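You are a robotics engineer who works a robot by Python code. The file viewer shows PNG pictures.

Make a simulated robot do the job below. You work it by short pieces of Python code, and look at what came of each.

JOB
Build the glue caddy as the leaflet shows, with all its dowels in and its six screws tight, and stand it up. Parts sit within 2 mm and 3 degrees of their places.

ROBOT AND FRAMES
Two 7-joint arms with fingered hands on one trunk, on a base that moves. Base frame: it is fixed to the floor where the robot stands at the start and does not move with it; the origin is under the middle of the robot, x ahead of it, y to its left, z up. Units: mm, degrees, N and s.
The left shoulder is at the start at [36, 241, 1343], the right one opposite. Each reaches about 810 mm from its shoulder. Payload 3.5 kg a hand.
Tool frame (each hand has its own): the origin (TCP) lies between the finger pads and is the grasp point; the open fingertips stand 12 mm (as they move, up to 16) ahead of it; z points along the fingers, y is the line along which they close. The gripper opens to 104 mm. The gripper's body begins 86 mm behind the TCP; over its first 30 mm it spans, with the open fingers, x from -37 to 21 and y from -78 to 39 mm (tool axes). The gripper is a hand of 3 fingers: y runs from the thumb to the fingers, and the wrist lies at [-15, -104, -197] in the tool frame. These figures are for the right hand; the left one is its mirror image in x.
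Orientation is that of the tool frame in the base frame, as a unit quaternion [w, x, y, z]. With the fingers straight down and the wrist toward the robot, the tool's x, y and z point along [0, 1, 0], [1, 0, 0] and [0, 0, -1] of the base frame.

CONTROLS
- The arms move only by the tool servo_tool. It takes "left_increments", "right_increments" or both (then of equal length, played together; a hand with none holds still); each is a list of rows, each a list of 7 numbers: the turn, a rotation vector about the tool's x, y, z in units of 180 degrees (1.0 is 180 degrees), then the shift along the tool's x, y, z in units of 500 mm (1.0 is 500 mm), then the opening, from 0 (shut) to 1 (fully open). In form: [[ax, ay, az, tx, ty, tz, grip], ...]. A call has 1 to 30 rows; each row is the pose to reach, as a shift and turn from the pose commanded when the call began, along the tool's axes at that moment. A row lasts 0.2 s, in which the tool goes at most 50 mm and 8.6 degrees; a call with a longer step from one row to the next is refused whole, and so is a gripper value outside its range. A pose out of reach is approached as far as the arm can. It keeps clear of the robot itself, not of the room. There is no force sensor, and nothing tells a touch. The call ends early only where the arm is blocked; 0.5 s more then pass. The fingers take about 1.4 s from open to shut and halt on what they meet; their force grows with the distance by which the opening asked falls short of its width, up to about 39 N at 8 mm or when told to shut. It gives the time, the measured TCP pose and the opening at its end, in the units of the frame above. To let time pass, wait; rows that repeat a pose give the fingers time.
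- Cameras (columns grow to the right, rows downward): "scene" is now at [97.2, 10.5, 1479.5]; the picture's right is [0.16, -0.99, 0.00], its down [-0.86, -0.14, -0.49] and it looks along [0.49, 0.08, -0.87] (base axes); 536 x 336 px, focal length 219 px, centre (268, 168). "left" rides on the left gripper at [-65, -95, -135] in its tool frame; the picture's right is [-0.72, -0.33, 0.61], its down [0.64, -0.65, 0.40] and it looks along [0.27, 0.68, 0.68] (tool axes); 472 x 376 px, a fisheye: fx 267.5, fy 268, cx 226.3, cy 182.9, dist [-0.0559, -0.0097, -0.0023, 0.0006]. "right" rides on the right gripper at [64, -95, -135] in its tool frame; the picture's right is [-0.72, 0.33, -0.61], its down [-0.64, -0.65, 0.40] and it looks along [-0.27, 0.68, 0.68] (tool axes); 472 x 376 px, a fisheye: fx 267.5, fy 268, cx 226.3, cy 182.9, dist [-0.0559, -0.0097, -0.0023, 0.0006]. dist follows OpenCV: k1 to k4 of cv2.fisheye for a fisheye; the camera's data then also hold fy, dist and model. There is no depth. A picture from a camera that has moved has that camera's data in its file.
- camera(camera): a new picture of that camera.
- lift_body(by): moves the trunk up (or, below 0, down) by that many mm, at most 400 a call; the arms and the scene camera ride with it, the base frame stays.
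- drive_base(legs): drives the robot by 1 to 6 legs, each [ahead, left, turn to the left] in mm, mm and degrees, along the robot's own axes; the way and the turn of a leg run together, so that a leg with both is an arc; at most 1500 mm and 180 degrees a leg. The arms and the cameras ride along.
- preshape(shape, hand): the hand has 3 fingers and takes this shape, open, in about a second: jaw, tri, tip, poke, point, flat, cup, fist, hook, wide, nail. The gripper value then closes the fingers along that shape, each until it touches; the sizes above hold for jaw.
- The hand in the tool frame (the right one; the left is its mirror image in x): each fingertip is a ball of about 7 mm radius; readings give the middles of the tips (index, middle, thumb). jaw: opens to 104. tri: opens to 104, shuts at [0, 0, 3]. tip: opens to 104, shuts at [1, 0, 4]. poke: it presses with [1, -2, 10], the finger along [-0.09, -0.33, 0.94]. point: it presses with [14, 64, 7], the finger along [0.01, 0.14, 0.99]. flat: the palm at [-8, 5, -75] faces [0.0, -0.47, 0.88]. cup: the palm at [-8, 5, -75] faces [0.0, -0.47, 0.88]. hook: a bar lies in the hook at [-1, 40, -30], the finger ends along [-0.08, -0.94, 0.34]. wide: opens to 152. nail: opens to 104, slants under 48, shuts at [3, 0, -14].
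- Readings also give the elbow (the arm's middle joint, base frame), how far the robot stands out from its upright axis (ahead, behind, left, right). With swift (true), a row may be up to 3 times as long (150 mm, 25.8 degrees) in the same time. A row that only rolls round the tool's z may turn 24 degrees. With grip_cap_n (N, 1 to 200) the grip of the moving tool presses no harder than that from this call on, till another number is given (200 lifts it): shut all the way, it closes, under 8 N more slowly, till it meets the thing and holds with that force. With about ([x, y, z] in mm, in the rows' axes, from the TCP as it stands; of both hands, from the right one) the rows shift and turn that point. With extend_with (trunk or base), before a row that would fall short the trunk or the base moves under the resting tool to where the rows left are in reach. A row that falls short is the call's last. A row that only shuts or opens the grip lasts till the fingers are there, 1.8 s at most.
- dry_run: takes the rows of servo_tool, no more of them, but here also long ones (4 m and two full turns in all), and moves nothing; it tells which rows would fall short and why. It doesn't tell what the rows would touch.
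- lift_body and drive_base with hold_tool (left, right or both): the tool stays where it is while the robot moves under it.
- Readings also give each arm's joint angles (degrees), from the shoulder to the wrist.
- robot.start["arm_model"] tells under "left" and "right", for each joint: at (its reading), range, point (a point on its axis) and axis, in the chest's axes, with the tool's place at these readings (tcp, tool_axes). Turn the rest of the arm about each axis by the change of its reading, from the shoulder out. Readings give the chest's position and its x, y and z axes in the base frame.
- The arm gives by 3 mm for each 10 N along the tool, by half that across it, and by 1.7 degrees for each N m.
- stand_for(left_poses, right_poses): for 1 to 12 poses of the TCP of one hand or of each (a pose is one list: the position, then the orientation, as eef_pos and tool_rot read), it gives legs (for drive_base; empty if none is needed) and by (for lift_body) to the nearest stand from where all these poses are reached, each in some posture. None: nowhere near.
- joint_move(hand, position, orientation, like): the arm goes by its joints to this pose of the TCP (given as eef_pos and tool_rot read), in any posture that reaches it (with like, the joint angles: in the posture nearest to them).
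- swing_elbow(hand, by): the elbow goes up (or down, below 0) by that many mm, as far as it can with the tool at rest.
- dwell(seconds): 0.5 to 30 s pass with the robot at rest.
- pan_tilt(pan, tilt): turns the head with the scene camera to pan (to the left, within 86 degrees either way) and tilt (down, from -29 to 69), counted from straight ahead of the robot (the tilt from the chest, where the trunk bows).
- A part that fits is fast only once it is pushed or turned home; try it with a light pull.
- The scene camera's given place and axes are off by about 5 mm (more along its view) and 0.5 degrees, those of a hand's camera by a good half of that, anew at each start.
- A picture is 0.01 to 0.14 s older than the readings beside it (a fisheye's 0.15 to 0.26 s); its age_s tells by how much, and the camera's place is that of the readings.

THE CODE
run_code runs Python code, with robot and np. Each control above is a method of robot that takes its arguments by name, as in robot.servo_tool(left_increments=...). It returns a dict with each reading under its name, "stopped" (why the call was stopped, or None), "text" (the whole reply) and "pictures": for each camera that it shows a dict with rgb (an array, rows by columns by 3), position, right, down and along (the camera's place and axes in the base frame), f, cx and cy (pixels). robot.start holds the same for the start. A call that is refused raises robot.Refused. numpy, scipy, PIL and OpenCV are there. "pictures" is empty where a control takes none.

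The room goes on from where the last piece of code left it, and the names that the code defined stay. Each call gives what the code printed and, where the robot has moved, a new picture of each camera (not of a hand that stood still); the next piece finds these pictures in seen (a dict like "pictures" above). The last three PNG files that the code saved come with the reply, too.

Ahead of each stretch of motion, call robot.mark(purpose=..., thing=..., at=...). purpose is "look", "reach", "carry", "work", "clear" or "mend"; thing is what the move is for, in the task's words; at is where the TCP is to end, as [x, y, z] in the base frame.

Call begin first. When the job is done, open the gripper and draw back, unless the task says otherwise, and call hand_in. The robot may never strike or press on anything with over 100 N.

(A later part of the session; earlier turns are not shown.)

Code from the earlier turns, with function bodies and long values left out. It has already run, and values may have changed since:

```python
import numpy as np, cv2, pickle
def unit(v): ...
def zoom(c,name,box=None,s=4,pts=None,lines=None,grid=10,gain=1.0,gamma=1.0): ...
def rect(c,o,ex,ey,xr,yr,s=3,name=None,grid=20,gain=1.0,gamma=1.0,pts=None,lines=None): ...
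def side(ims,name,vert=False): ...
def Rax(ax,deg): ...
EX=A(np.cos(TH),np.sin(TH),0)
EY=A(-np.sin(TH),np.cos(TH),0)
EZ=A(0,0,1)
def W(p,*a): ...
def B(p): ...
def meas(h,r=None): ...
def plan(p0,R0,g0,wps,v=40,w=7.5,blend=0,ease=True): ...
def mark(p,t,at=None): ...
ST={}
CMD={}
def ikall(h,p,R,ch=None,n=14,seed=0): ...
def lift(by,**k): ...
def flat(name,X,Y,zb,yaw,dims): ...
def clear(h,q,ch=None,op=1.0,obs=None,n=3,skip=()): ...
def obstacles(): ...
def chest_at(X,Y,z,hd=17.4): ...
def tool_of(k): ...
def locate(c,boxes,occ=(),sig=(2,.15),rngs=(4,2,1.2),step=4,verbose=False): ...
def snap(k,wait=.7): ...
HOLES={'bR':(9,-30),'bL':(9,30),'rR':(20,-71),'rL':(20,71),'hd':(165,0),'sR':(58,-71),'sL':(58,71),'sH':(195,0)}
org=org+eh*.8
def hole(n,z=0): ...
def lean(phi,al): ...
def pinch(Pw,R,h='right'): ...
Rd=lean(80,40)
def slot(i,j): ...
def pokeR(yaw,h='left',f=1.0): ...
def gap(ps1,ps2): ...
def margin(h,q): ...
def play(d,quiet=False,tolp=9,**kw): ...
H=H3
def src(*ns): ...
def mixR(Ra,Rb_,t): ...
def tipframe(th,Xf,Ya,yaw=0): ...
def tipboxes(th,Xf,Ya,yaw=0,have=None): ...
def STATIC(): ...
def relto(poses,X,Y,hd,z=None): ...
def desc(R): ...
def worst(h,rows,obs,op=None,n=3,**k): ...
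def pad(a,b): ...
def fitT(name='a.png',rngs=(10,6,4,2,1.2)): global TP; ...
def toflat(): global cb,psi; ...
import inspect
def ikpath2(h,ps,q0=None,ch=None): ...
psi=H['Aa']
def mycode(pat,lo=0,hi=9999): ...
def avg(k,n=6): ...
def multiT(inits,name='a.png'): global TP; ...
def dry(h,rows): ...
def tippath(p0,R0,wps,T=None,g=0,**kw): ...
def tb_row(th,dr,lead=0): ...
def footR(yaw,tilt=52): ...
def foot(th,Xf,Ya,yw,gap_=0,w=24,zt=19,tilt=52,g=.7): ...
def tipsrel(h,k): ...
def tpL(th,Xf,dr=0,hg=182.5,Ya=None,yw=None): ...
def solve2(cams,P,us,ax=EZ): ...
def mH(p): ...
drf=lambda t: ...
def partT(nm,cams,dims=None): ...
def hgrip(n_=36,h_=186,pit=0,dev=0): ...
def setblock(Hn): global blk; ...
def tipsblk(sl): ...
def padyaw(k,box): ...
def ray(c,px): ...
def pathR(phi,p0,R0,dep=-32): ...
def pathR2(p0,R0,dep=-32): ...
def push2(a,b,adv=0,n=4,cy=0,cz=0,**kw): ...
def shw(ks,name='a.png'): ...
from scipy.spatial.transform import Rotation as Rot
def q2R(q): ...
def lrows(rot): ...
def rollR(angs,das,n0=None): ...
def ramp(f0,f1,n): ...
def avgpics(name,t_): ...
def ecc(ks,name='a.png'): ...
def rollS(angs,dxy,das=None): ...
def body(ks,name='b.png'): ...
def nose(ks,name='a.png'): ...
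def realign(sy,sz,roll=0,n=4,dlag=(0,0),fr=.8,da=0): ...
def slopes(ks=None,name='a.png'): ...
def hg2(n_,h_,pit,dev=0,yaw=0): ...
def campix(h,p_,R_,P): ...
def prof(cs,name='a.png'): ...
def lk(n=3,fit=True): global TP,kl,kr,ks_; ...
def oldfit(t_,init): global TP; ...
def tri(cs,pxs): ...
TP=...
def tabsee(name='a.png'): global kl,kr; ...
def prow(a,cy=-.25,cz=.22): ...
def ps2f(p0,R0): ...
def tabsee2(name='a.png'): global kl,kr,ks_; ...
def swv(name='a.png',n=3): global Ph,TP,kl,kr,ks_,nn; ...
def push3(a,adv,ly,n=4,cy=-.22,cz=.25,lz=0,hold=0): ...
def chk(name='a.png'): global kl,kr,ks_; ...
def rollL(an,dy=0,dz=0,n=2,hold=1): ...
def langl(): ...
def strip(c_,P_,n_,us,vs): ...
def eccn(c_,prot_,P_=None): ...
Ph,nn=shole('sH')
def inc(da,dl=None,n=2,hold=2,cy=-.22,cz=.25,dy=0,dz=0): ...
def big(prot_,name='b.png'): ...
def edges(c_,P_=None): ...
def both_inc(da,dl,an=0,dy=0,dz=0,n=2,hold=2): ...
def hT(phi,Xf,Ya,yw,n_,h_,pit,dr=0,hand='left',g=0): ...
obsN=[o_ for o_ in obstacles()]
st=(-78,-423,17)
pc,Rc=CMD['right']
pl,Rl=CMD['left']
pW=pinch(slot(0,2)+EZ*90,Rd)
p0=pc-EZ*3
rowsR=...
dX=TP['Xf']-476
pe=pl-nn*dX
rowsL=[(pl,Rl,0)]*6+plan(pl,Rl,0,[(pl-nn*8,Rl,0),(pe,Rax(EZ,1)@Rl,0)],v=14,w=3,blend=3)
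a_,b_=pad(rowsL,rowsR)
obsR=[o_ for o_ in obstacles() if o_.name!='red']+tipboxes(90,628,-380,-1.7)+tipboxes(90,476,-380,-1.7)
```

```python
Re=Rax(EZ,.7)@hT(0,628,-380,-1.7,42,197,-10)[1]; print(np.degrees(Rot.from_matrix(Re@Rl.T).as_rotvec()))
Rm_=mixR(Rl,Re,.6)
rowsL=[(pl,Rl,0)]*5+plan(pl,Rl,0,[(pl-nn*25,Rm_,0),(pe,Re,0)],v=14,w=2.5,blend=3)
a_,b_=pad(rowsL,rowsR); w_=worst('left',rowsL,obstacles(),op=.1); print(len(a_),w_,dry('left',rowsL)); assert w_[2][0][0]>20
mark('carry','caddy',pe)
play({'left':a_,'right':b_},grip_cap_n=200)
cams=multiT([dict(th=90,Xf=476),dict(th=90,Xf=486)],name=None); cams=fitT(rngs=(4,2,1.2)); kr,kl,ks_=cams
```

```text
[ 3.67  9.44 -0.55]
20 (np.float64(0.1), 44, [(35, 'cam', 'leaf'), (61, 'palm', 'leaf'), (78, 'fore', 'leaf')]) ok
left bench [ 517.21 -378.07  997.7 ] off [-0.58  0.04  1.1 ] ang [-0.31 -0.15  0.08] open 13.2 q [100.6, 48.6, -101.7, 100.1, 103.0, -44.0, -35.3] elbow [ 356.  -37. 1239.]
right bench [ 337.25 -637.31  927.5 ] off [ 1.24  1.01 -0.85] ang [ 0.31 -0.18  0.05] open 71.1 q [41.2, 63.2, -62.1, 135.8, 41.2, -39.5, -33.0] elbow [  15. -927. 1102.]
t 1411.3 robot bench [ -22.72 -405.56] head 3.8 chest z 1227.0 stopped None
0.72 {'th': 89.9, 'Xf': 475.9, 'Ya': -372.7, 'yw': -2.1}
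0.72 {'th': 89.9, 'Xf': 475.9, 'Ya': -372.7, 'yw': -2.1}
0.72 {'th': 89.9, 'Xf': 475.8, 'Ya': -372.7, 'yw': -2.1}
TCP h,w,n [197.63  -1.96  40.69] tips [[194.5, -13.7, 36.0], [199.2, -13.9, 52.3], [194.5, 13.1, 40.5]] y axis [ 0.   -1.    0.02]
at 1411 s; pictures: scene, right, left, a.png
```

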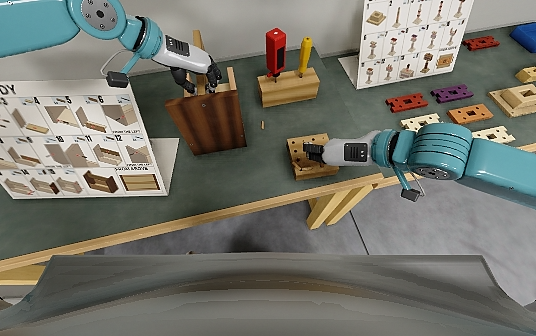

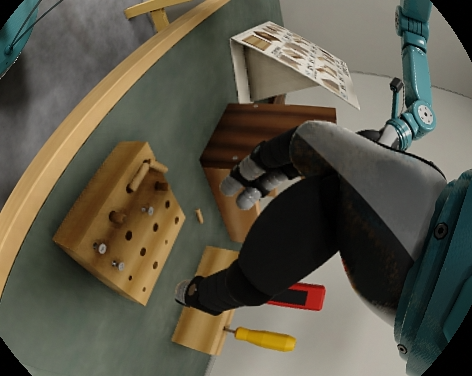

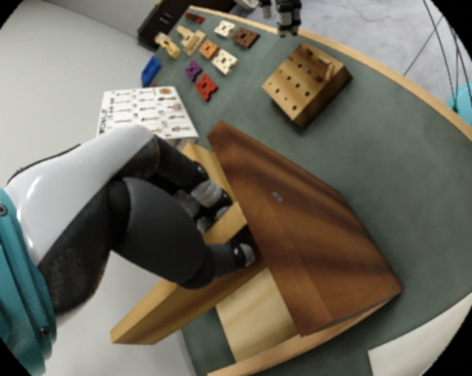

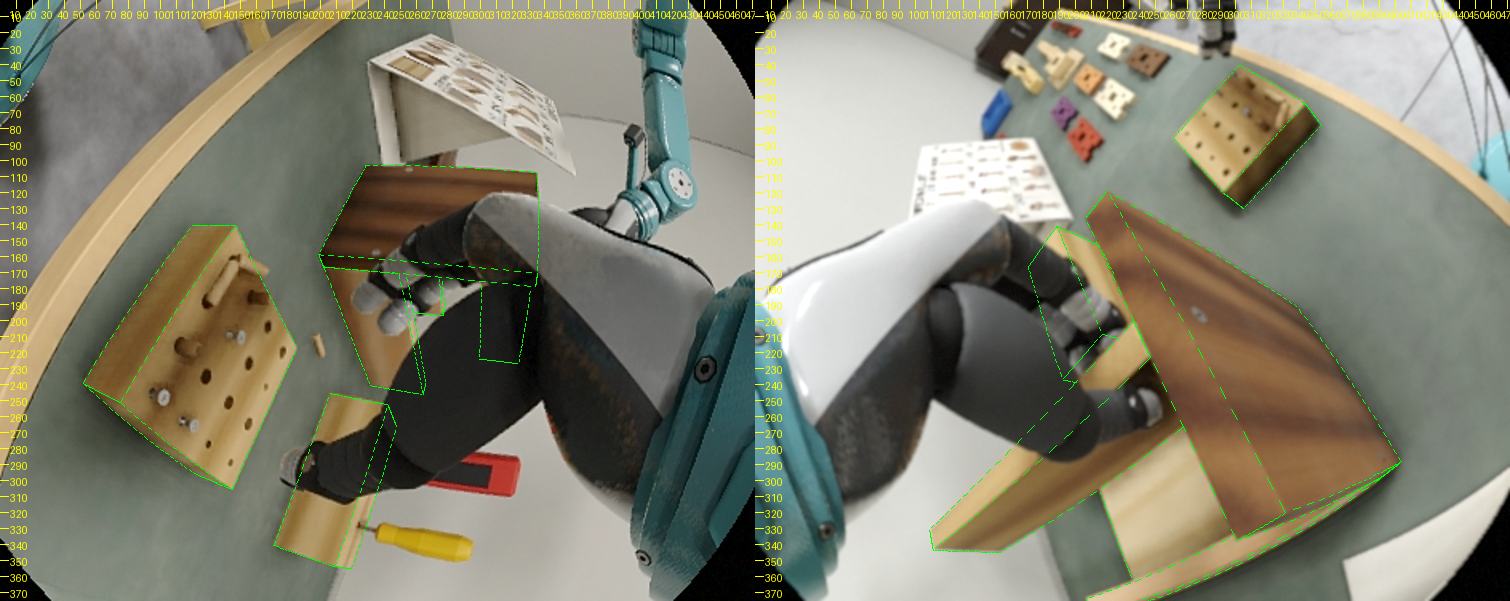

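```python
VOL=tool_of(kl)[0]-meas('left')[0]; print(VOL)
Xf,Ya,yw=TP['Xf'],TP['Ya'],TP['yw']
pit=lambda f_:float(np.interp(f_,[0,45,90],[-5,-42,-50]))
ps=[hT(f_,Xf,Ya,yw,145,190,pit(f_)) for f_ in np.linspace(0,90,19)]
holesB={n_:W(Xf-HOLES[n_][0],Ya+HOLES[n_][1],1068) for n_ in ('bR','bL','rR','rL','hd')}
for st in ((-22.7,-405.6,3.8),(-78,-423,17),(-70,-410,6)):
  for cz in (1228,1337,1400):
    ch=chest_at(st[0],st[1],cz,st[2]); rr=ikpath2('left',ps,ch=ch)
    o1=[]
    for P in [slot(0,2)+EZ*9,slot(1,0)+EZ*9]+[holesB[n_]+EZ*20 for n_ in ('bR','bL')]:
        s_=ikall('right',pinch(P,Rd),Rd,ch,n=2); o1.append(round(s_[0][0]) if s_ else None)
    Rp_=pokeR(45,'right'); o2=[]
    for n_,P in holesB.items():
        s_=ikall('right',P+EZ*20,Rp_,ch,n=2); o2.append(round(s_[0][0]) if s_ else None)
    print(st,cz,''.join('.' if r_[1]<1 and margin('left',r_[0])>4 else 'x' for r_ in rr),o1,o2)
```

```text
[-1.7   1.5   0.31]
(-22.7, -405.6, 3.8) 1228 .........xxxxxxxxxx [19, 23, 25, 16] [27, 19, 33, 13, 9]
(-22.7, -405.6, 3.8) 1337 ..............xx... [45, 42, 25, 16] [24, 16, 29, 11, 18]
(-22.7, -405.6, 3.8) 1400 xxxxxxxxxxxxxxxxxxx [44, 40, 23, 15] [22, 15, 27, 10, 22]
(-78, -423, 17) 1228 xxxxxxxxxxxxxxxxxxx [18, 23, 35, 27] [37, 29, 37, 23, 10]
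(-78, -423, 17) 1337 xxxx............... [44, 47, 33, 25] [32, 25, 38, 20, 19]
(-78, -423, 17) 1400 xxxxxxxxxxxxxxxxxxx [49, 45, 31, 23] [29, 22, 34, 17, 27]
(-70, -410, 6) 1228 xxxxxxxxxxxxxxxxxxx [26, 31, 25, 16] [26, 18, 32, 13, 17]
(-70, -410, 6) 1337 xxxxxxxxxxxxxxxxxxx [48, 42, 24, 15] [22, 15, 28, 10, 25]
(-70, -410, 6) 1400 xxxxxxxxxxxxxxxxxxx [44, 39, 22, 13] [20, 13, 26, 8, 23]
at 1411 s; pictures: none, as the robot has not moved
```

```python
mark('reach','caddy handle',ps[0][0])
lift(112,hold_tool='both')
for pm_,pe_ in ((-42,-50),(-36,-45),(-30,-40),(-30,-55)):
  for n_ in (135,150):
    ps=[hT(f_,Xf,Ya,yw,n_,190,float(np.interp(f_,[0,45,70,90],[-7,pm_,pm_,pe_]))) for f_ in np.linspace(0,90,19)]; ps=[(p_-VOL,R_,g_) for p_,R_,g_ in ps]
    rr=ikpath2('left',ps); print(pm_,pe_,n_,dry('left',ps),[round(r_[0][3]) for r_ in rr[::2]],min(round(margin('left',r_[0])) for r_ in rr))
```

```text
left bench [ 517.35 -378.95  997.2 ] off [0. 0. 0.] ang [0. 0. 0.] open 13.0 q [83.7, 41.8, -104.2, 86.6, 104.0, -34.1, -47.0] elbow [ 343.  -62. 1291.]
right bench [ 336.97 -637.54  927.  ] off [0. 0. 0.] ang [0. 0. 0.] open 71.1 q [32.2, 54.7, -69.9, 115.1, 34.5, -24.4, -39.1] elbow [   5. -900. 1173.]
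t 1413.4 robot bench [ -22.72 -405.56] head 3.8 chest z 1340.9 stopped None
-42 -50 135 ok [40, 73, 94, 111, 124, 132, 137, 139, 138, 133] 5
-42 -50 150 ok [24, 67, 90, 108, 122, 132, 137, 140, 140, 136] 3
-36 -45 135 ok [40, 71, 92, 108, 121, 130, 135, 138, 138, 134] 5
-36 -45 150 ok [24, 66, 88, 105, 120, 129, 136, 140, 141, 137] 3
-30 -40 135 ok [40, 69, 89, 105, 118, 128, 133, 137, 138, 135] 6
-30 -40 150 ok [24, 64, 85, 102, 116, 127, 133, 138, 141, 138] 3
-30 -55 135 ok [40, 69, 89, 105, 118, 128, 133, 137, 138, 131] 5
-30 -55 150 ok [24, 64, 85, 102, 116, 127, 133, 138, 141, 134] 3
at 1413 s; pictures: scene
```

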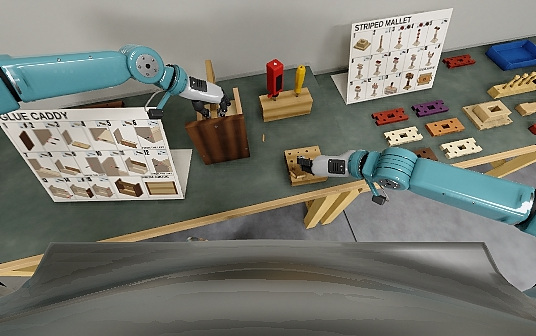

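```python
NG=140
pit=lambda f_:float(np.interp(f_,[0,45,70,90],[-7,-42,-45,-50]))
def hTv(f_,dr=0,g=0,Xf_=None,Ya_=None,yw_=None,h_=190,n_=None):
    p_,R_,_=hT(f_,Xf if Xf_ is None else Xf_,Ya if Ya_ is None else Ya_,yw if yw_ is None else yw_,NG if n_ is None else n_,h_,pit(f_),dr=dr); return (p_-VOL,R_,g)
pl,Rl=CMD['left']; pg,Rg,_=hTv(0)
rows=[(pl,Rl,.25),(pl,Rl,.36)]+plan(pl,Rl,.36,[(pg,Rg,.36)],v=22,w=4)+[(pg,Rg,.2),(pg,Rg,0),(pg,Rg,0),(pg,Rg,0)]
arc=[hTv(f_,dr=min(1.5,f_/10)) for f_ in (1,3,6.5,11,16,21,26,31,36,40,43,45)]
fs=np.linspace(0,90,19); rr=ikpath2('left',[hTv(f_) for f_ in fs]); w_={}
for r_,f_ in zip(rr,fs):
    for d_,a_,b_ in clear('left',r_[0],None,.1,obstacles()+[x for x in tipboxes(90-f_,Xf,Ya,yw) if x.name!='handle'],n=3): w_[(a_,b_)]=min(d_,w_.get((a_,b_),999))
print(sorted((v,k_) for k_,v in w_.items())[:4],dry('left',rows+arc),gap([hTv(f_) for f_ in fs],[CMD['right']+(.7,)])); assert dry('left',rows+arc)=='ok' and min(w_.values())>15
mark('reach','caddy handle',pg)
play({'left':rows},quiet=True,grip_cap_n=200); print(ST['r']['left_opening'],ST['r']['left_fingertips'])
mark('work','caddy',hTv(90)[0])
play({'left':arc})
cams=multiT([dict(th=45),dict(th=48,Xf=TP['Xf']-12)],name=None); cams=fitT(rngs=(4,2,1.2)); kr,kl,ks_=cams
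```

```text
[(46, ('cam', 'leaf')), (76, ('palm', 'leaf')), (89, ('thumb', 'leaf')), (94, ('cam', 'side'))] ok (160, 16, 'fing', 'fing')
15.6 [[-5.8, 13.0, 2.8], [11.3, 14.5, 3.0], [-1.8, -12.0, 1.0]]
left bench [ 443.34 -373.36 1040.9 ] off [ 3.77 -0.17  6.45] ang [-0.14  0.03  0.21] open 15.0 q [72.3, 55.9, -98.6, 128.8, 15.9, -43.1, 9.8] elbow [ 298.    4. 1267.]
t 1421.9 robot bench [ -22.69 -405.47] head 3.8 chest z 1340.5 stopped None
0.65 {'th': 54.9, 'Xf': 443.3, 'Ya': -372.2, 'yw': -0.1}
0.65 {'th': 54.9, 'Xf': 443.2, 'Ya': -372.2, 'yw': -0.1}
0.66 {'th': 54.9, 'Xf': 443.2, 'Ya': -372.2, 'yw': -0.1}
TCP h,w,n [199.33   1.2  137.31] tips [[196.1, -11.7, 131.5], [197.4, -13.4, 148.2], [197.9, 13.2, 136.0]] y axis [ 0.02 -1.   -0.03]
at 1422 s; pictures: scene, left, a.png
```

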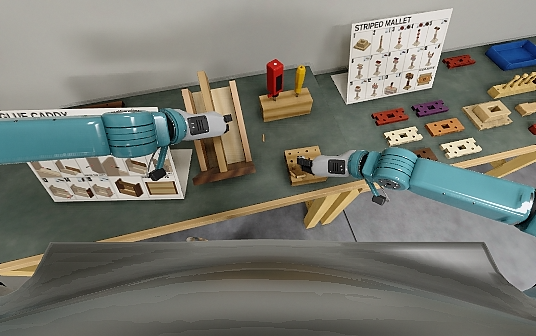

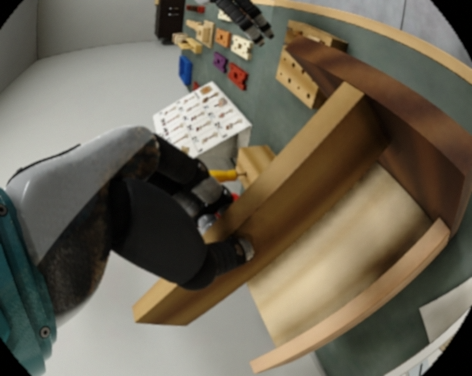

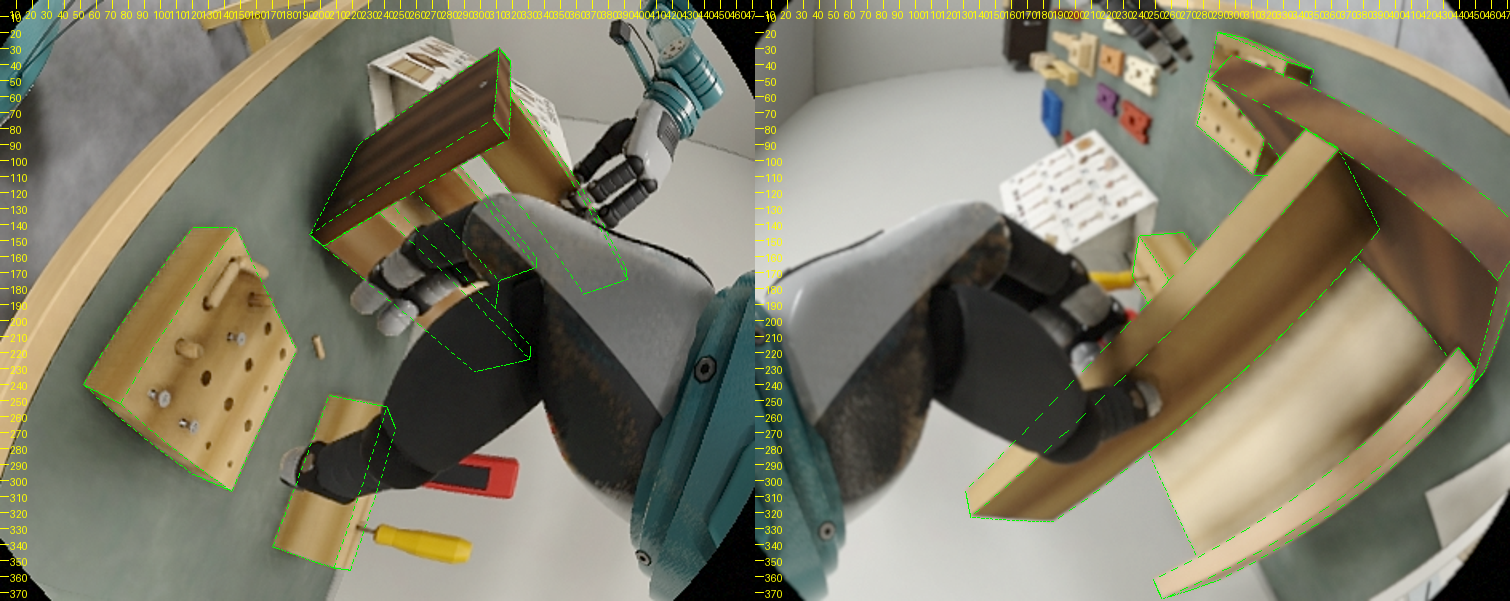

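```python
VOL=tool_of(kl)[0]-meas('left')[0]; print(VOL)
o,a,b,n=tipframe(TP['th'],TP['Xf'],TP['Ya'],TP['yw']); pv=tool_of(kl)[0]; hG,wG,nG=np.stack([a,b,n])@(pv-o); f0=90-TP['th']; X0=TP['Xf']; Ya,yw=TP['Ya'],TP['yw']; Rl=CMD['left'][1]
def arc2(f_,pe_=-14,X1=468):
    o,a,b,n=tipframe(90-f_,float(np.interp(f_,[f0,62,88],[X0,X0,X1])),Ya,yw); v=a*hG+n*nG; dr=float(np.interp(f_,[f0,62,80,90],[6,5.5,4,3]))
    return (o+v+b*wG-unit(v)*dr-VOL,Rax(b,float(np.interp(f_,[f0,55,90],[0,pe_*.75,pe_])))@Rl,0)
fs=[38,42,46.5,51,55.5,60,64.5,69,73,77,80.5,83.5,86,88,89.3,90]
for pe_ in (-6,-14,-22):
    rows=[arc2(f_,pe_) for f_ in fs]; rr=ikpath2('left',rows); print(pe_,dry('left',rows),[round(r_[0][3]) for r_ in rr],min(round(margin('left',r_[0])) for r_ in rr))
print(B(rows[0][0])-B(CMD['left'][0]))
```

```text
[-2.82  1.61  1.44]
-6 ok [130, 133, 136, 139, 140, 142, 142, 141, 141, 139, 138, 137, 135, 134, 134, 133] 2
-14 ok [130, 134, 137, 139, 140, 141, 141, 140, 139, 137, 136, 134, 133, 131, 130, 130] 3
-22 ok [131, 134, 137, 138, 139, 139, 139, 138, 136, 134, 132, 130, 129, 127, 126, 125] 5
[-8.28 -0.15  0.08]
at 1422 s; pictures: scene
```

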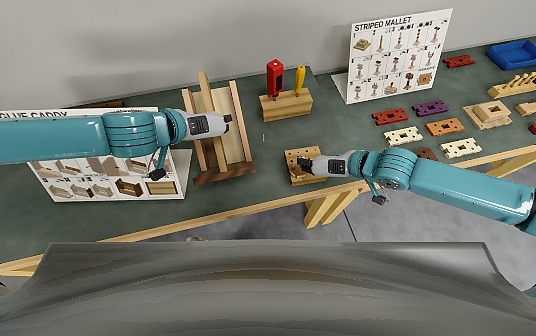

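```python
rows=[arc2(f_,-24) for f_ in [37,41,46,51,56,61,65.5,69,71.5,73]]; assert dry('left',rows+[arc2(90,-24)])=='ok'
play({'left':rows})
cams=multiT([dict(th=17,Xf=453),dict(th=25,Xf=425)],name=None); cams=fitT(rngs=(4,2,1.2)); kr,kl,ks_=cams
```

```text
left bench [ 301.68 -373.61  994.9 ] off [-6.62 -0.49 10.04] ang [-0.15 -0.28 -0.17] open 15.6 q [39.7, 48.0, -108.9, 137.5, -47.3, -71.0, 16.2] elbow [ 239.   -8. 1157.]
t 1424.2 robot bench [ -22.69 -405.47] head 3.8 chest z 1339.1 stopped None
LAG left [-6.62 -0.49 10.04] t: 1424.2
0.65 {'th': 19.1, 'Xf': 443.7, 'Ya': -372.2, 'yw': -0.3}
0.65 {'th': 19.1, 'Xf': 443.6, 'Ya': -372.2, 'yw': -0.3}
0.66 {'th': 19.1, 'Xf': 443.7, 'Ya': -372.2, 'yw': -0.3}
TCP h,w,n [197.53   0.28 136.99] tips [[195.9, -12.6, 130.6], [194.2, -14.4, 146.9], [196.4, 12.3, 135.3]] y axis [ 0.03 -1.   -0.02]
at 1424 s; pictures: scene, left, a.png
```

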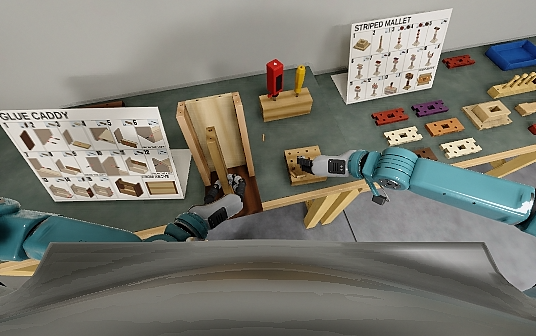

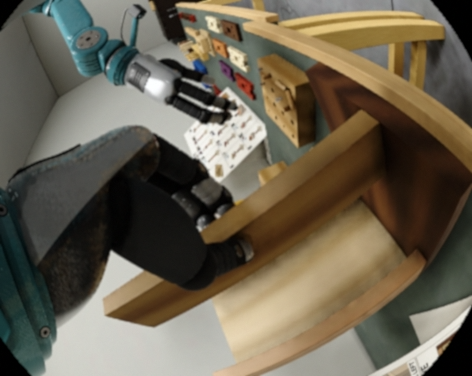

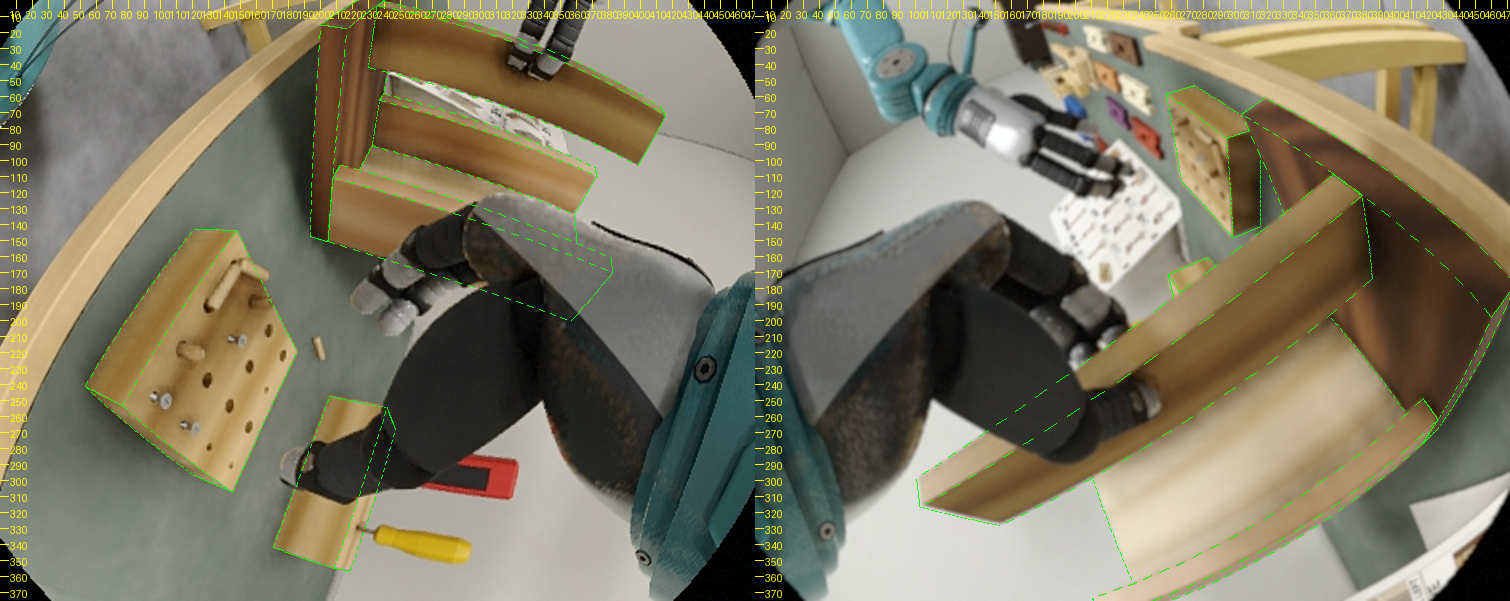

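```python
VOL=tool_of(kl)[0]-meas('left')[0]
o,a,b,n=tipframe(TP['th'],TP['Xf'],TP['Ya'],TP['yw']); pv=tool_of(kl)[0]; hG,wG,nG=np.stack([a,b,n])@(pv-o); f0=90-TP['th']; X0=TP['Xf']; Ya,yw=TP['Ya'],TP['yw']; Rl=CMD['left'][1]
def arc3(f_,X_=None,dr=5,dz=0):
    o,a,b,n=tipframe(90-f_,X0 if X_ is None else X_,Ya,yw); v=a*hG+n*nG
    return (o+v+b*wG-unit(v)*dr-VOL+EZ*dz,Rax(b,float(np.interp(f_,[f0,90],[0,-3])))@Rl,0)
rows=[arc3(74,dr=9),arc3(77.5,dr=7),arc3(81,dr=6),arc3(84,dr=5),arc3(86.5,dr=4),arc3(88.3,dr=3),arc3(89.5,dr=2.5),arc3(90,dr=2,dz=-1.5)]
assert dry('left',rows+[arc3(90,485,2,-1.5)])=='ok'
play({'left':rows},tolp=20)
cams=multiT([dict(th=0,Xf=444),dict(th=5,Xf=430)],name=None); cams=fitT(name=None,rngs=(4,2,1.2)); kr,kl,ks_=cams
```

```text
left bench [ 247.21 -369.85  939.4 ] off [-0.49  3.52  4.17] ang [ 0.14 -0.26 -0.11] open 15.8 q [28.8, 41.6, -114.1, 126.2, -63.2, -75.7, 20.7] elbow [ 204.  -27. 1114.]
t 1426.1 robot bench [ -22.72 -405.56] head 3.8 chest z 1339.7 stopped None
0.64 {'th': 0.3, 'Xf': 443.6, 'Ya': -371.9, 'yw': -0.7}
0.64 {'th': 0.3, 'Xf': 443.6, 'Ya': -371.9, 'yw': -0.7}
0.64 {'th': 0.3, 'Xf': 443.6, 'Ya': -371.9, 'yw': -0.7}
TCP h,w,n [198.17   0.74 139.31] tips [[198.3, -12.1, 132.6], [192.2, -14.0, 147.8], [197.5, 13.0, 137.5]] y axis [ 0.03 -1.   -0.02]
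at 1426 s; pictures: scene, left
```

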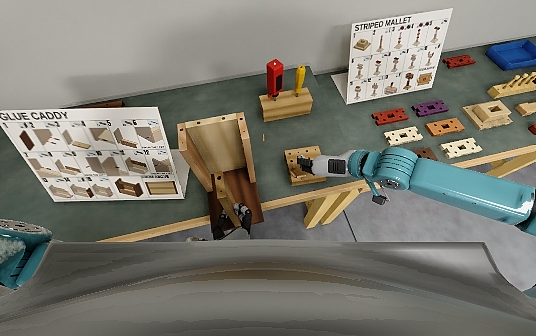

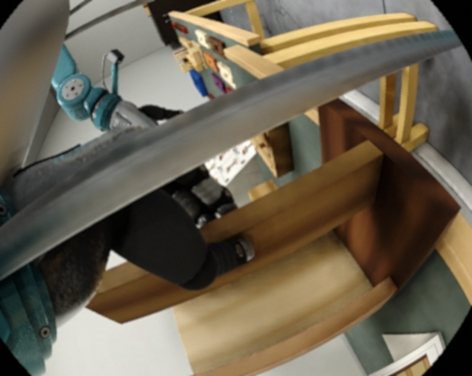

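```python
pl,Rl=CMD['left']; e_=Rax(EZ,TP['yw'])@EX
rows=[(pl+e_*x_+EY*min(2,x_/5),Rl,0) for x_ in (3,9,17,25,32,37,39)]
mark('carry','caddy',rows[-1][0])
play({'left':rows},tolp=20)
cams=multiT([dict(th=0,Xf=480),dict(th=5,Xf=465)],name=None); cams=fitT(rngs=(4,2,1.2)); kr,kl,ks_=cams
```

```text
left bench [ 283.07 -372.81  939.9 ] off [-3.64 -0.98  4.67] ang [-0.02 -0.07 -0.23] open 15.2 q [32.7, 43.8, -111.1, 125.5, -59.0, -70.6, 22.6] elbow [ 220.  -21. 1129.]
t 1427.7 robot bench [ -22.72 -405.56] head 3.8 chest z 1339.7 stopped None
0.68 {'th': 0.2, 'Xf': 477.5, 'Ya': -372.0, 'yw': -0.2}
0.68 {'th': 0.2, 'Xf': 477.5, 'Ya': -372.0, 'yw': -0.2}
0.68 {'th': 0.2, 'Xf': 477.5, 'Ya': -372.0, 'yw': -0.2}
TCP h,w,n [197.82   0.92 139.05] tips [[198.1, -12.0, 132.4], [191.9, -13.9, 147.6], [196.8, 12.8, 138.5]] y axis [ 0.04 -1.   -0.02]
at 1428 s; pictures: scene, left, a.png
```

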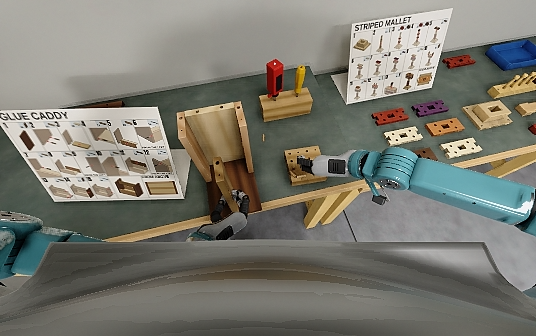

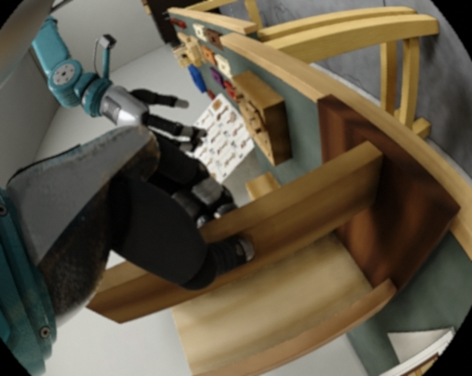

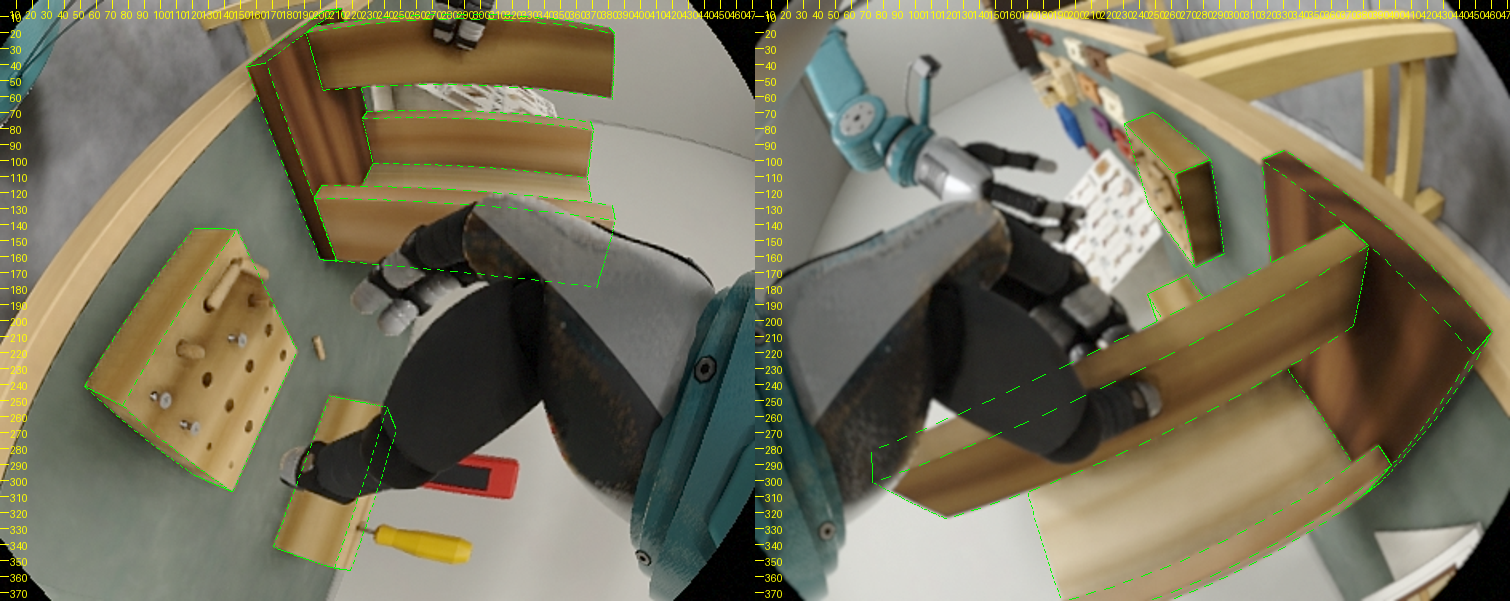

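```python
toflat(); print(H,psi,B(hole('hd')),B(hole('hd',250)),org)
blk=[b_ for b_ in STATIC() if b_.name=='block']; print([b_.name for b_ in STATIC()])
kr=avg(locate(snap('right'),STATIC(),sig=(2.5,.3),rngs=(7,4,2,1.2)),4); ks_=avg(locate(snap('scene'),STATIC(),sig=(4,.5),rngs=(7,4,2,1.2)),4); kl=avg(locate(snap('left'),STATIC(),sig=(2.5,.3),rngs=(7,4,2,1.2)),4)
side([zoom(kr,None,(80,130,215,285),6,gamma=.8,grid=10),zoom(ks_,None,(255,125,330,190),11,gamma=.8,grid=10)],'a.png')
side([zoom(ks_,None,(170,95,270,200),9,gamma=.8,grid=10),zoom(kl,None,(220,60,310,175),7,gamma=.8,grid=10)],'b.png')
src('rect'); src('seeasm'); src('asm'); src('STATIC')
```

```text
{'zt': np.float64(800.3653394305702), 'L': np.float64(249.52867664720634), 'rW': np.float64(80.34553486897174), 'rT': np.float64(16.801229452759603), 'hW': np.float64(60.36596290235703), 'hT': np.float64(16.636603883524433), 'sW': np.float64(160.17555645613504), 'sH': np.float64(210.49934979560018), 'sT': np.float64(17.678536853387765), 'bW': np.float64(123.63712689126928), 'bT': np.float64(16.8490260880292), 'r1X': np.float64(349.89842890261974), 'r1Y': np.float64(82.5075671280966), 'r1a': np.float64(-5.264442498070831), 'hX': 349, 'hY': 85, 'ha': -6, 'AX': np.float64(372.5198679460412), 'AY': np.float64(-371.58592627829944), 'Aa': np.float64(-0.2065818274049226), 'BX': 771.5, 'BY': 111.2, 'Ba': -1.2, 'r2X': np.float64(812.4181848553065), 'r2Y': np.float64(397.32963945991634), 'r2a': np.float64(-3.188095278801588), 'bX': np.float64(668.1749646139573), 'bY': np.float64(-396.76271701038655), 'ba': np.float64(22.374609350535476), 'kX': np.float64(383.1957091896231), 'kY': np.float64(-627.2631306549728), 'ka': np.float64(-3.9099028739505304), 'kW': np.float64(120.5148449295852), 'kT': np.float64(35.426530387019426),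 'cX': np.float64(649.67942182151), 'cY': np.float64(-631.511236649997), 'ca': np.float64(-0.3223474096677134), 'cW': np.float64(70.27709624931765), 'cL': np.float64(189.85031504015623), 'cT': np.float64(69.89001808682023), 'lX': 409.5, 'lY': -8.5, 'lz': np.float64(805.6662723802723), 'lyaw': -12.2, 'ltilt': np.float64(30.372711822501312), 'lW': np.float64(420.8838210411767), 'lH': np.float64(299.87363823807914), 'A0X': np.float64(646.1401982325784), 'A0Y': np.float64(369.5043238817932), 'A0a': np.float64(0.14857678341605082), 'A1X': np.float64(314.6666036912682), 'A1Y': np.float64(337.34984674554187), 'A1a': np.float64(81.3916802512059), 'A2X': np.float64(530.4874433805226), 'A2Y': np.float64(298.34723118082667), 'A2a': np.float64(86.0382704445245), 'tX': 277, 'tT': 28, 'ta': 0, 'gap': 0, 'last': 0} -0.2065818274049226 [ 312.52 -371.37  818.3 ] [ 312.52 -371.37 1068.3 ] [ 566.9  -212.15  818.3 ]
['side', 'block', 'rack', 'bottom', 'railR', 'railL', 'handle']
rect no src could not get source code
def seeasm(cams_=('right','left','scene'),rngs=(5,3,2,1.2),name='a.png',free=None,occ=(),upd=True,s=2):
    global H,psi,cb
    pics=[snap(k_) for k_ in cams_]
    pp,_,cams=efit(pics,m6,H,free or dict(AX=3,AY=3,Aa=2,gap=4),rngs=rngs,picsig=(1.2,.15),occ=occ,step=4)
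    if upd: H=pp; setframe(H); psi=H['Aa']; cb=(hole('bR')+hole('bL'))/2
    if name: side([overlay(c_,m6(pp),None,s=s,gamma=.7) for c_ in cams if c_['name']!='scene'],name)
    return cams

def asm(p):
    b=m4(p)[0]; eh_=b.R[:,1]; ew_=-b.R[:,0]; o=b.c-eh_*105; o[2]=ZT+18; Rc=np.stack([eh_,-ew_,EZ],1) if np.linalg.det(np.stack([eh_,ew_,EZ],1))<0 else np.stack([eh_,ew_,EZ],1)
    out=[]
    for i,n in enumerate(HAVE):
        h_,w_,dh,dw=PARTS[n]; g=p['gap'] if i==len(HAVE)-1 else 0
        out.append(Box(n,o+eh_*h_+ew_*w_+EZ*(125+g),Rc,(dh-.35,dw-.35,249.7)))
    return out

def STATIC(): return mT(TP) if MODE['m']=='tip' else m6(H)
at 1428 s; pictures: a.png, b.png
```

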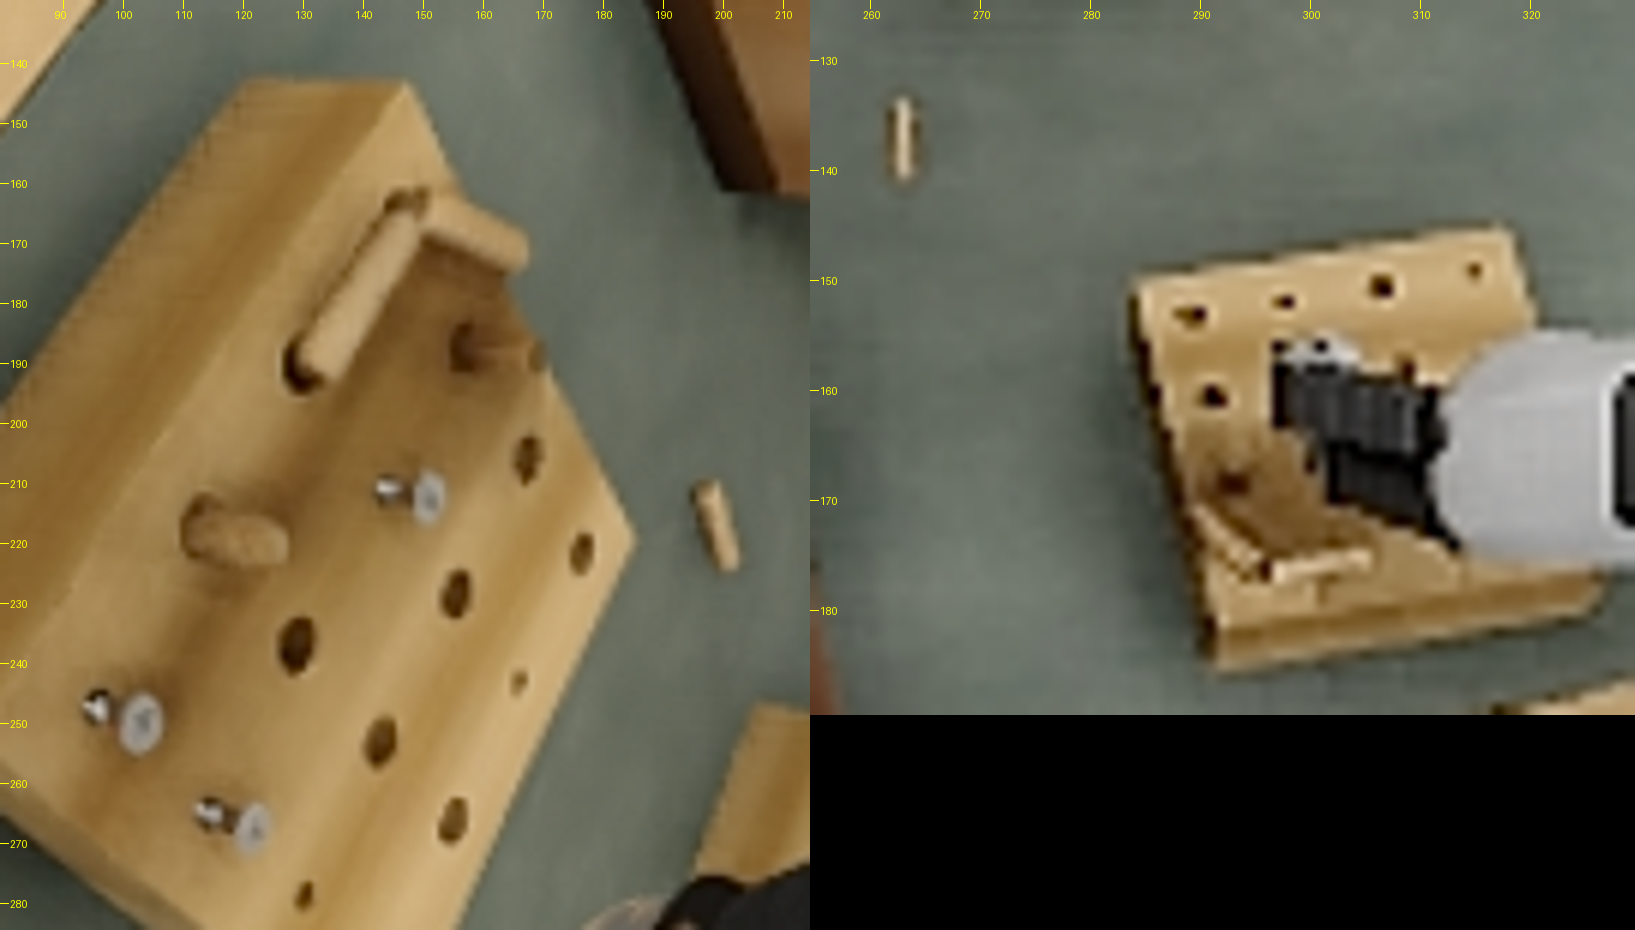

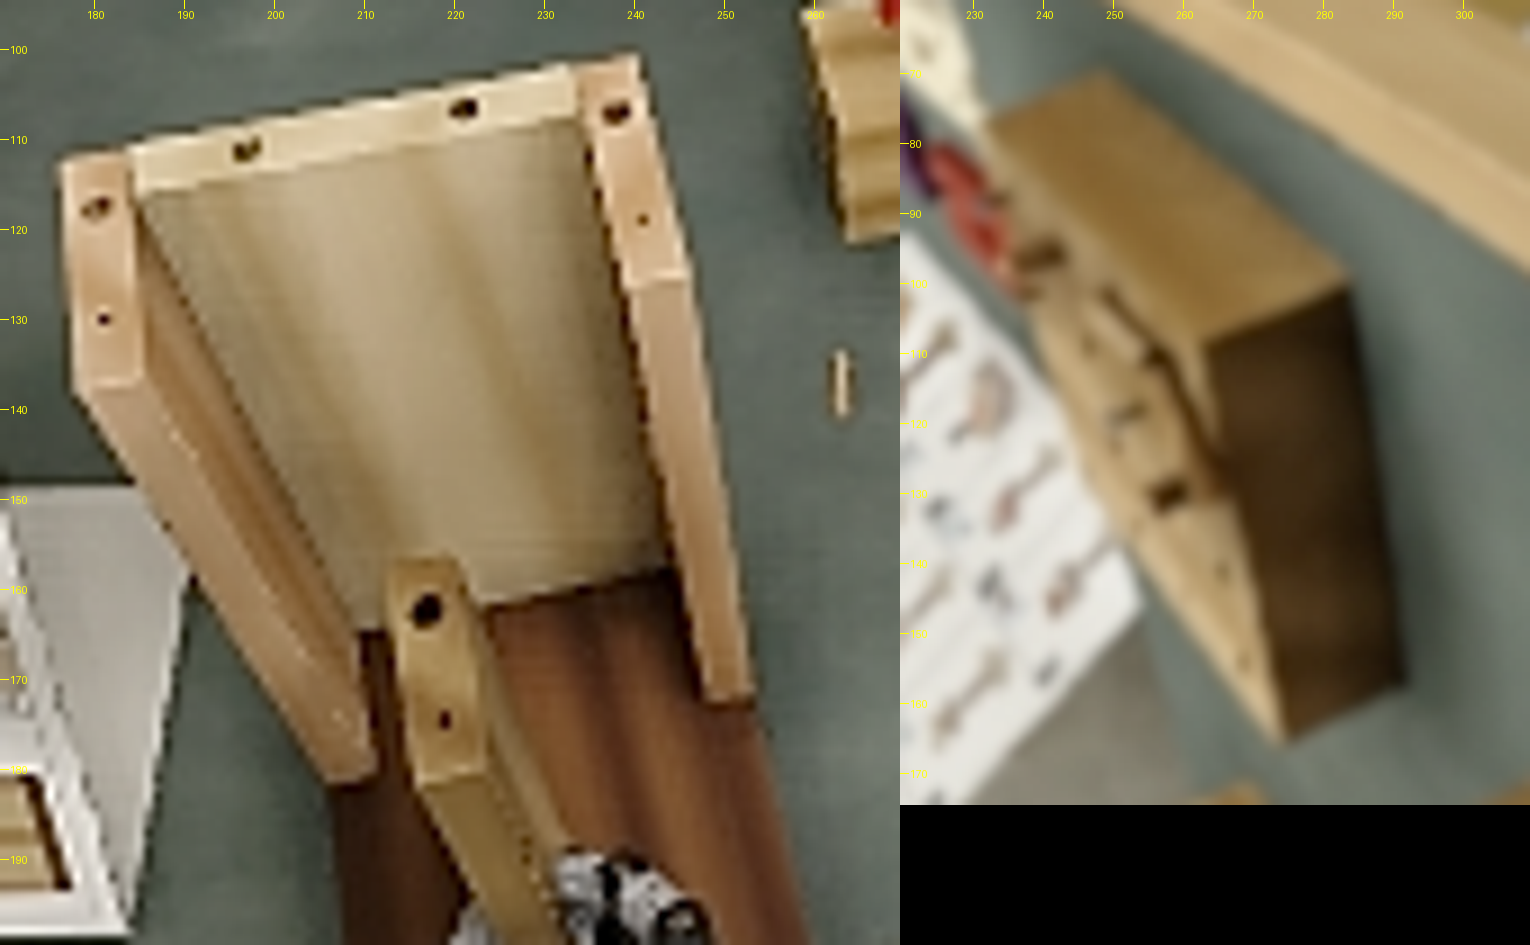

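```python
cB=W(360,-600,839.7)
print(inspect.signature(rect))
rect(kr,cB,-EY,EX,(-50,85),(-45,45),11,grid=10,gamma=.8,name='a.png',pts=[slot(i,j)+EZ*4 for i in range(4) for j in range(4)])
def onz(c_,uv,z):
    o,d=ray(c_,uv) if not isinstance(ray(c_,uv),np.ndarray) else (c_['position'],ray(c_,uv)); return B(o+d*(z-o[2])/d[2])
for nm,uv in dict(bL=(196.8,111.3),bR=(221,106.5),rL=(180.2,117.5),rR=(238,107),hd=(216.9,162.3),sL=(181,130),sR=(240.8,119),sH=(218.9,174.5)).items():
    print(nm,(onz(ks_,uv,1068.3)-B(hole(nm,250))).round(1))
print(onz(kr,(197.5,210.5),804.3),onz(kr,(201,223.5),804.3),onz(ks_,(263,133.6),804.3),onz(ks_,(263.1,141),804.3))
```

```text
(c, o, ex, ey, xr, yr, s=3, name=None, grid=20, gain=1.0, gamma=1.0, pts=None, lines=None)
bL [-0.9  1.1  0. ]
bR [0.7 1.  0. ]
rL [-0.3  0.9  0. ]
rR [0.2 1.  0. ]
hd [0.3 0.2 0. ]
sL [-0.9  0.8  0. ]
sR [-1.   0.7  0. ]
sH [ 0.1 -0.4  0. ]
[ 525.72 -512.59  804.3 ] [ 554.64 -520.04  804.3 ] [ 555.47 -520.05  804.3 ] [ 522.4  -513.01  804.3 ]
at 1428 s; pictures: a.png
```

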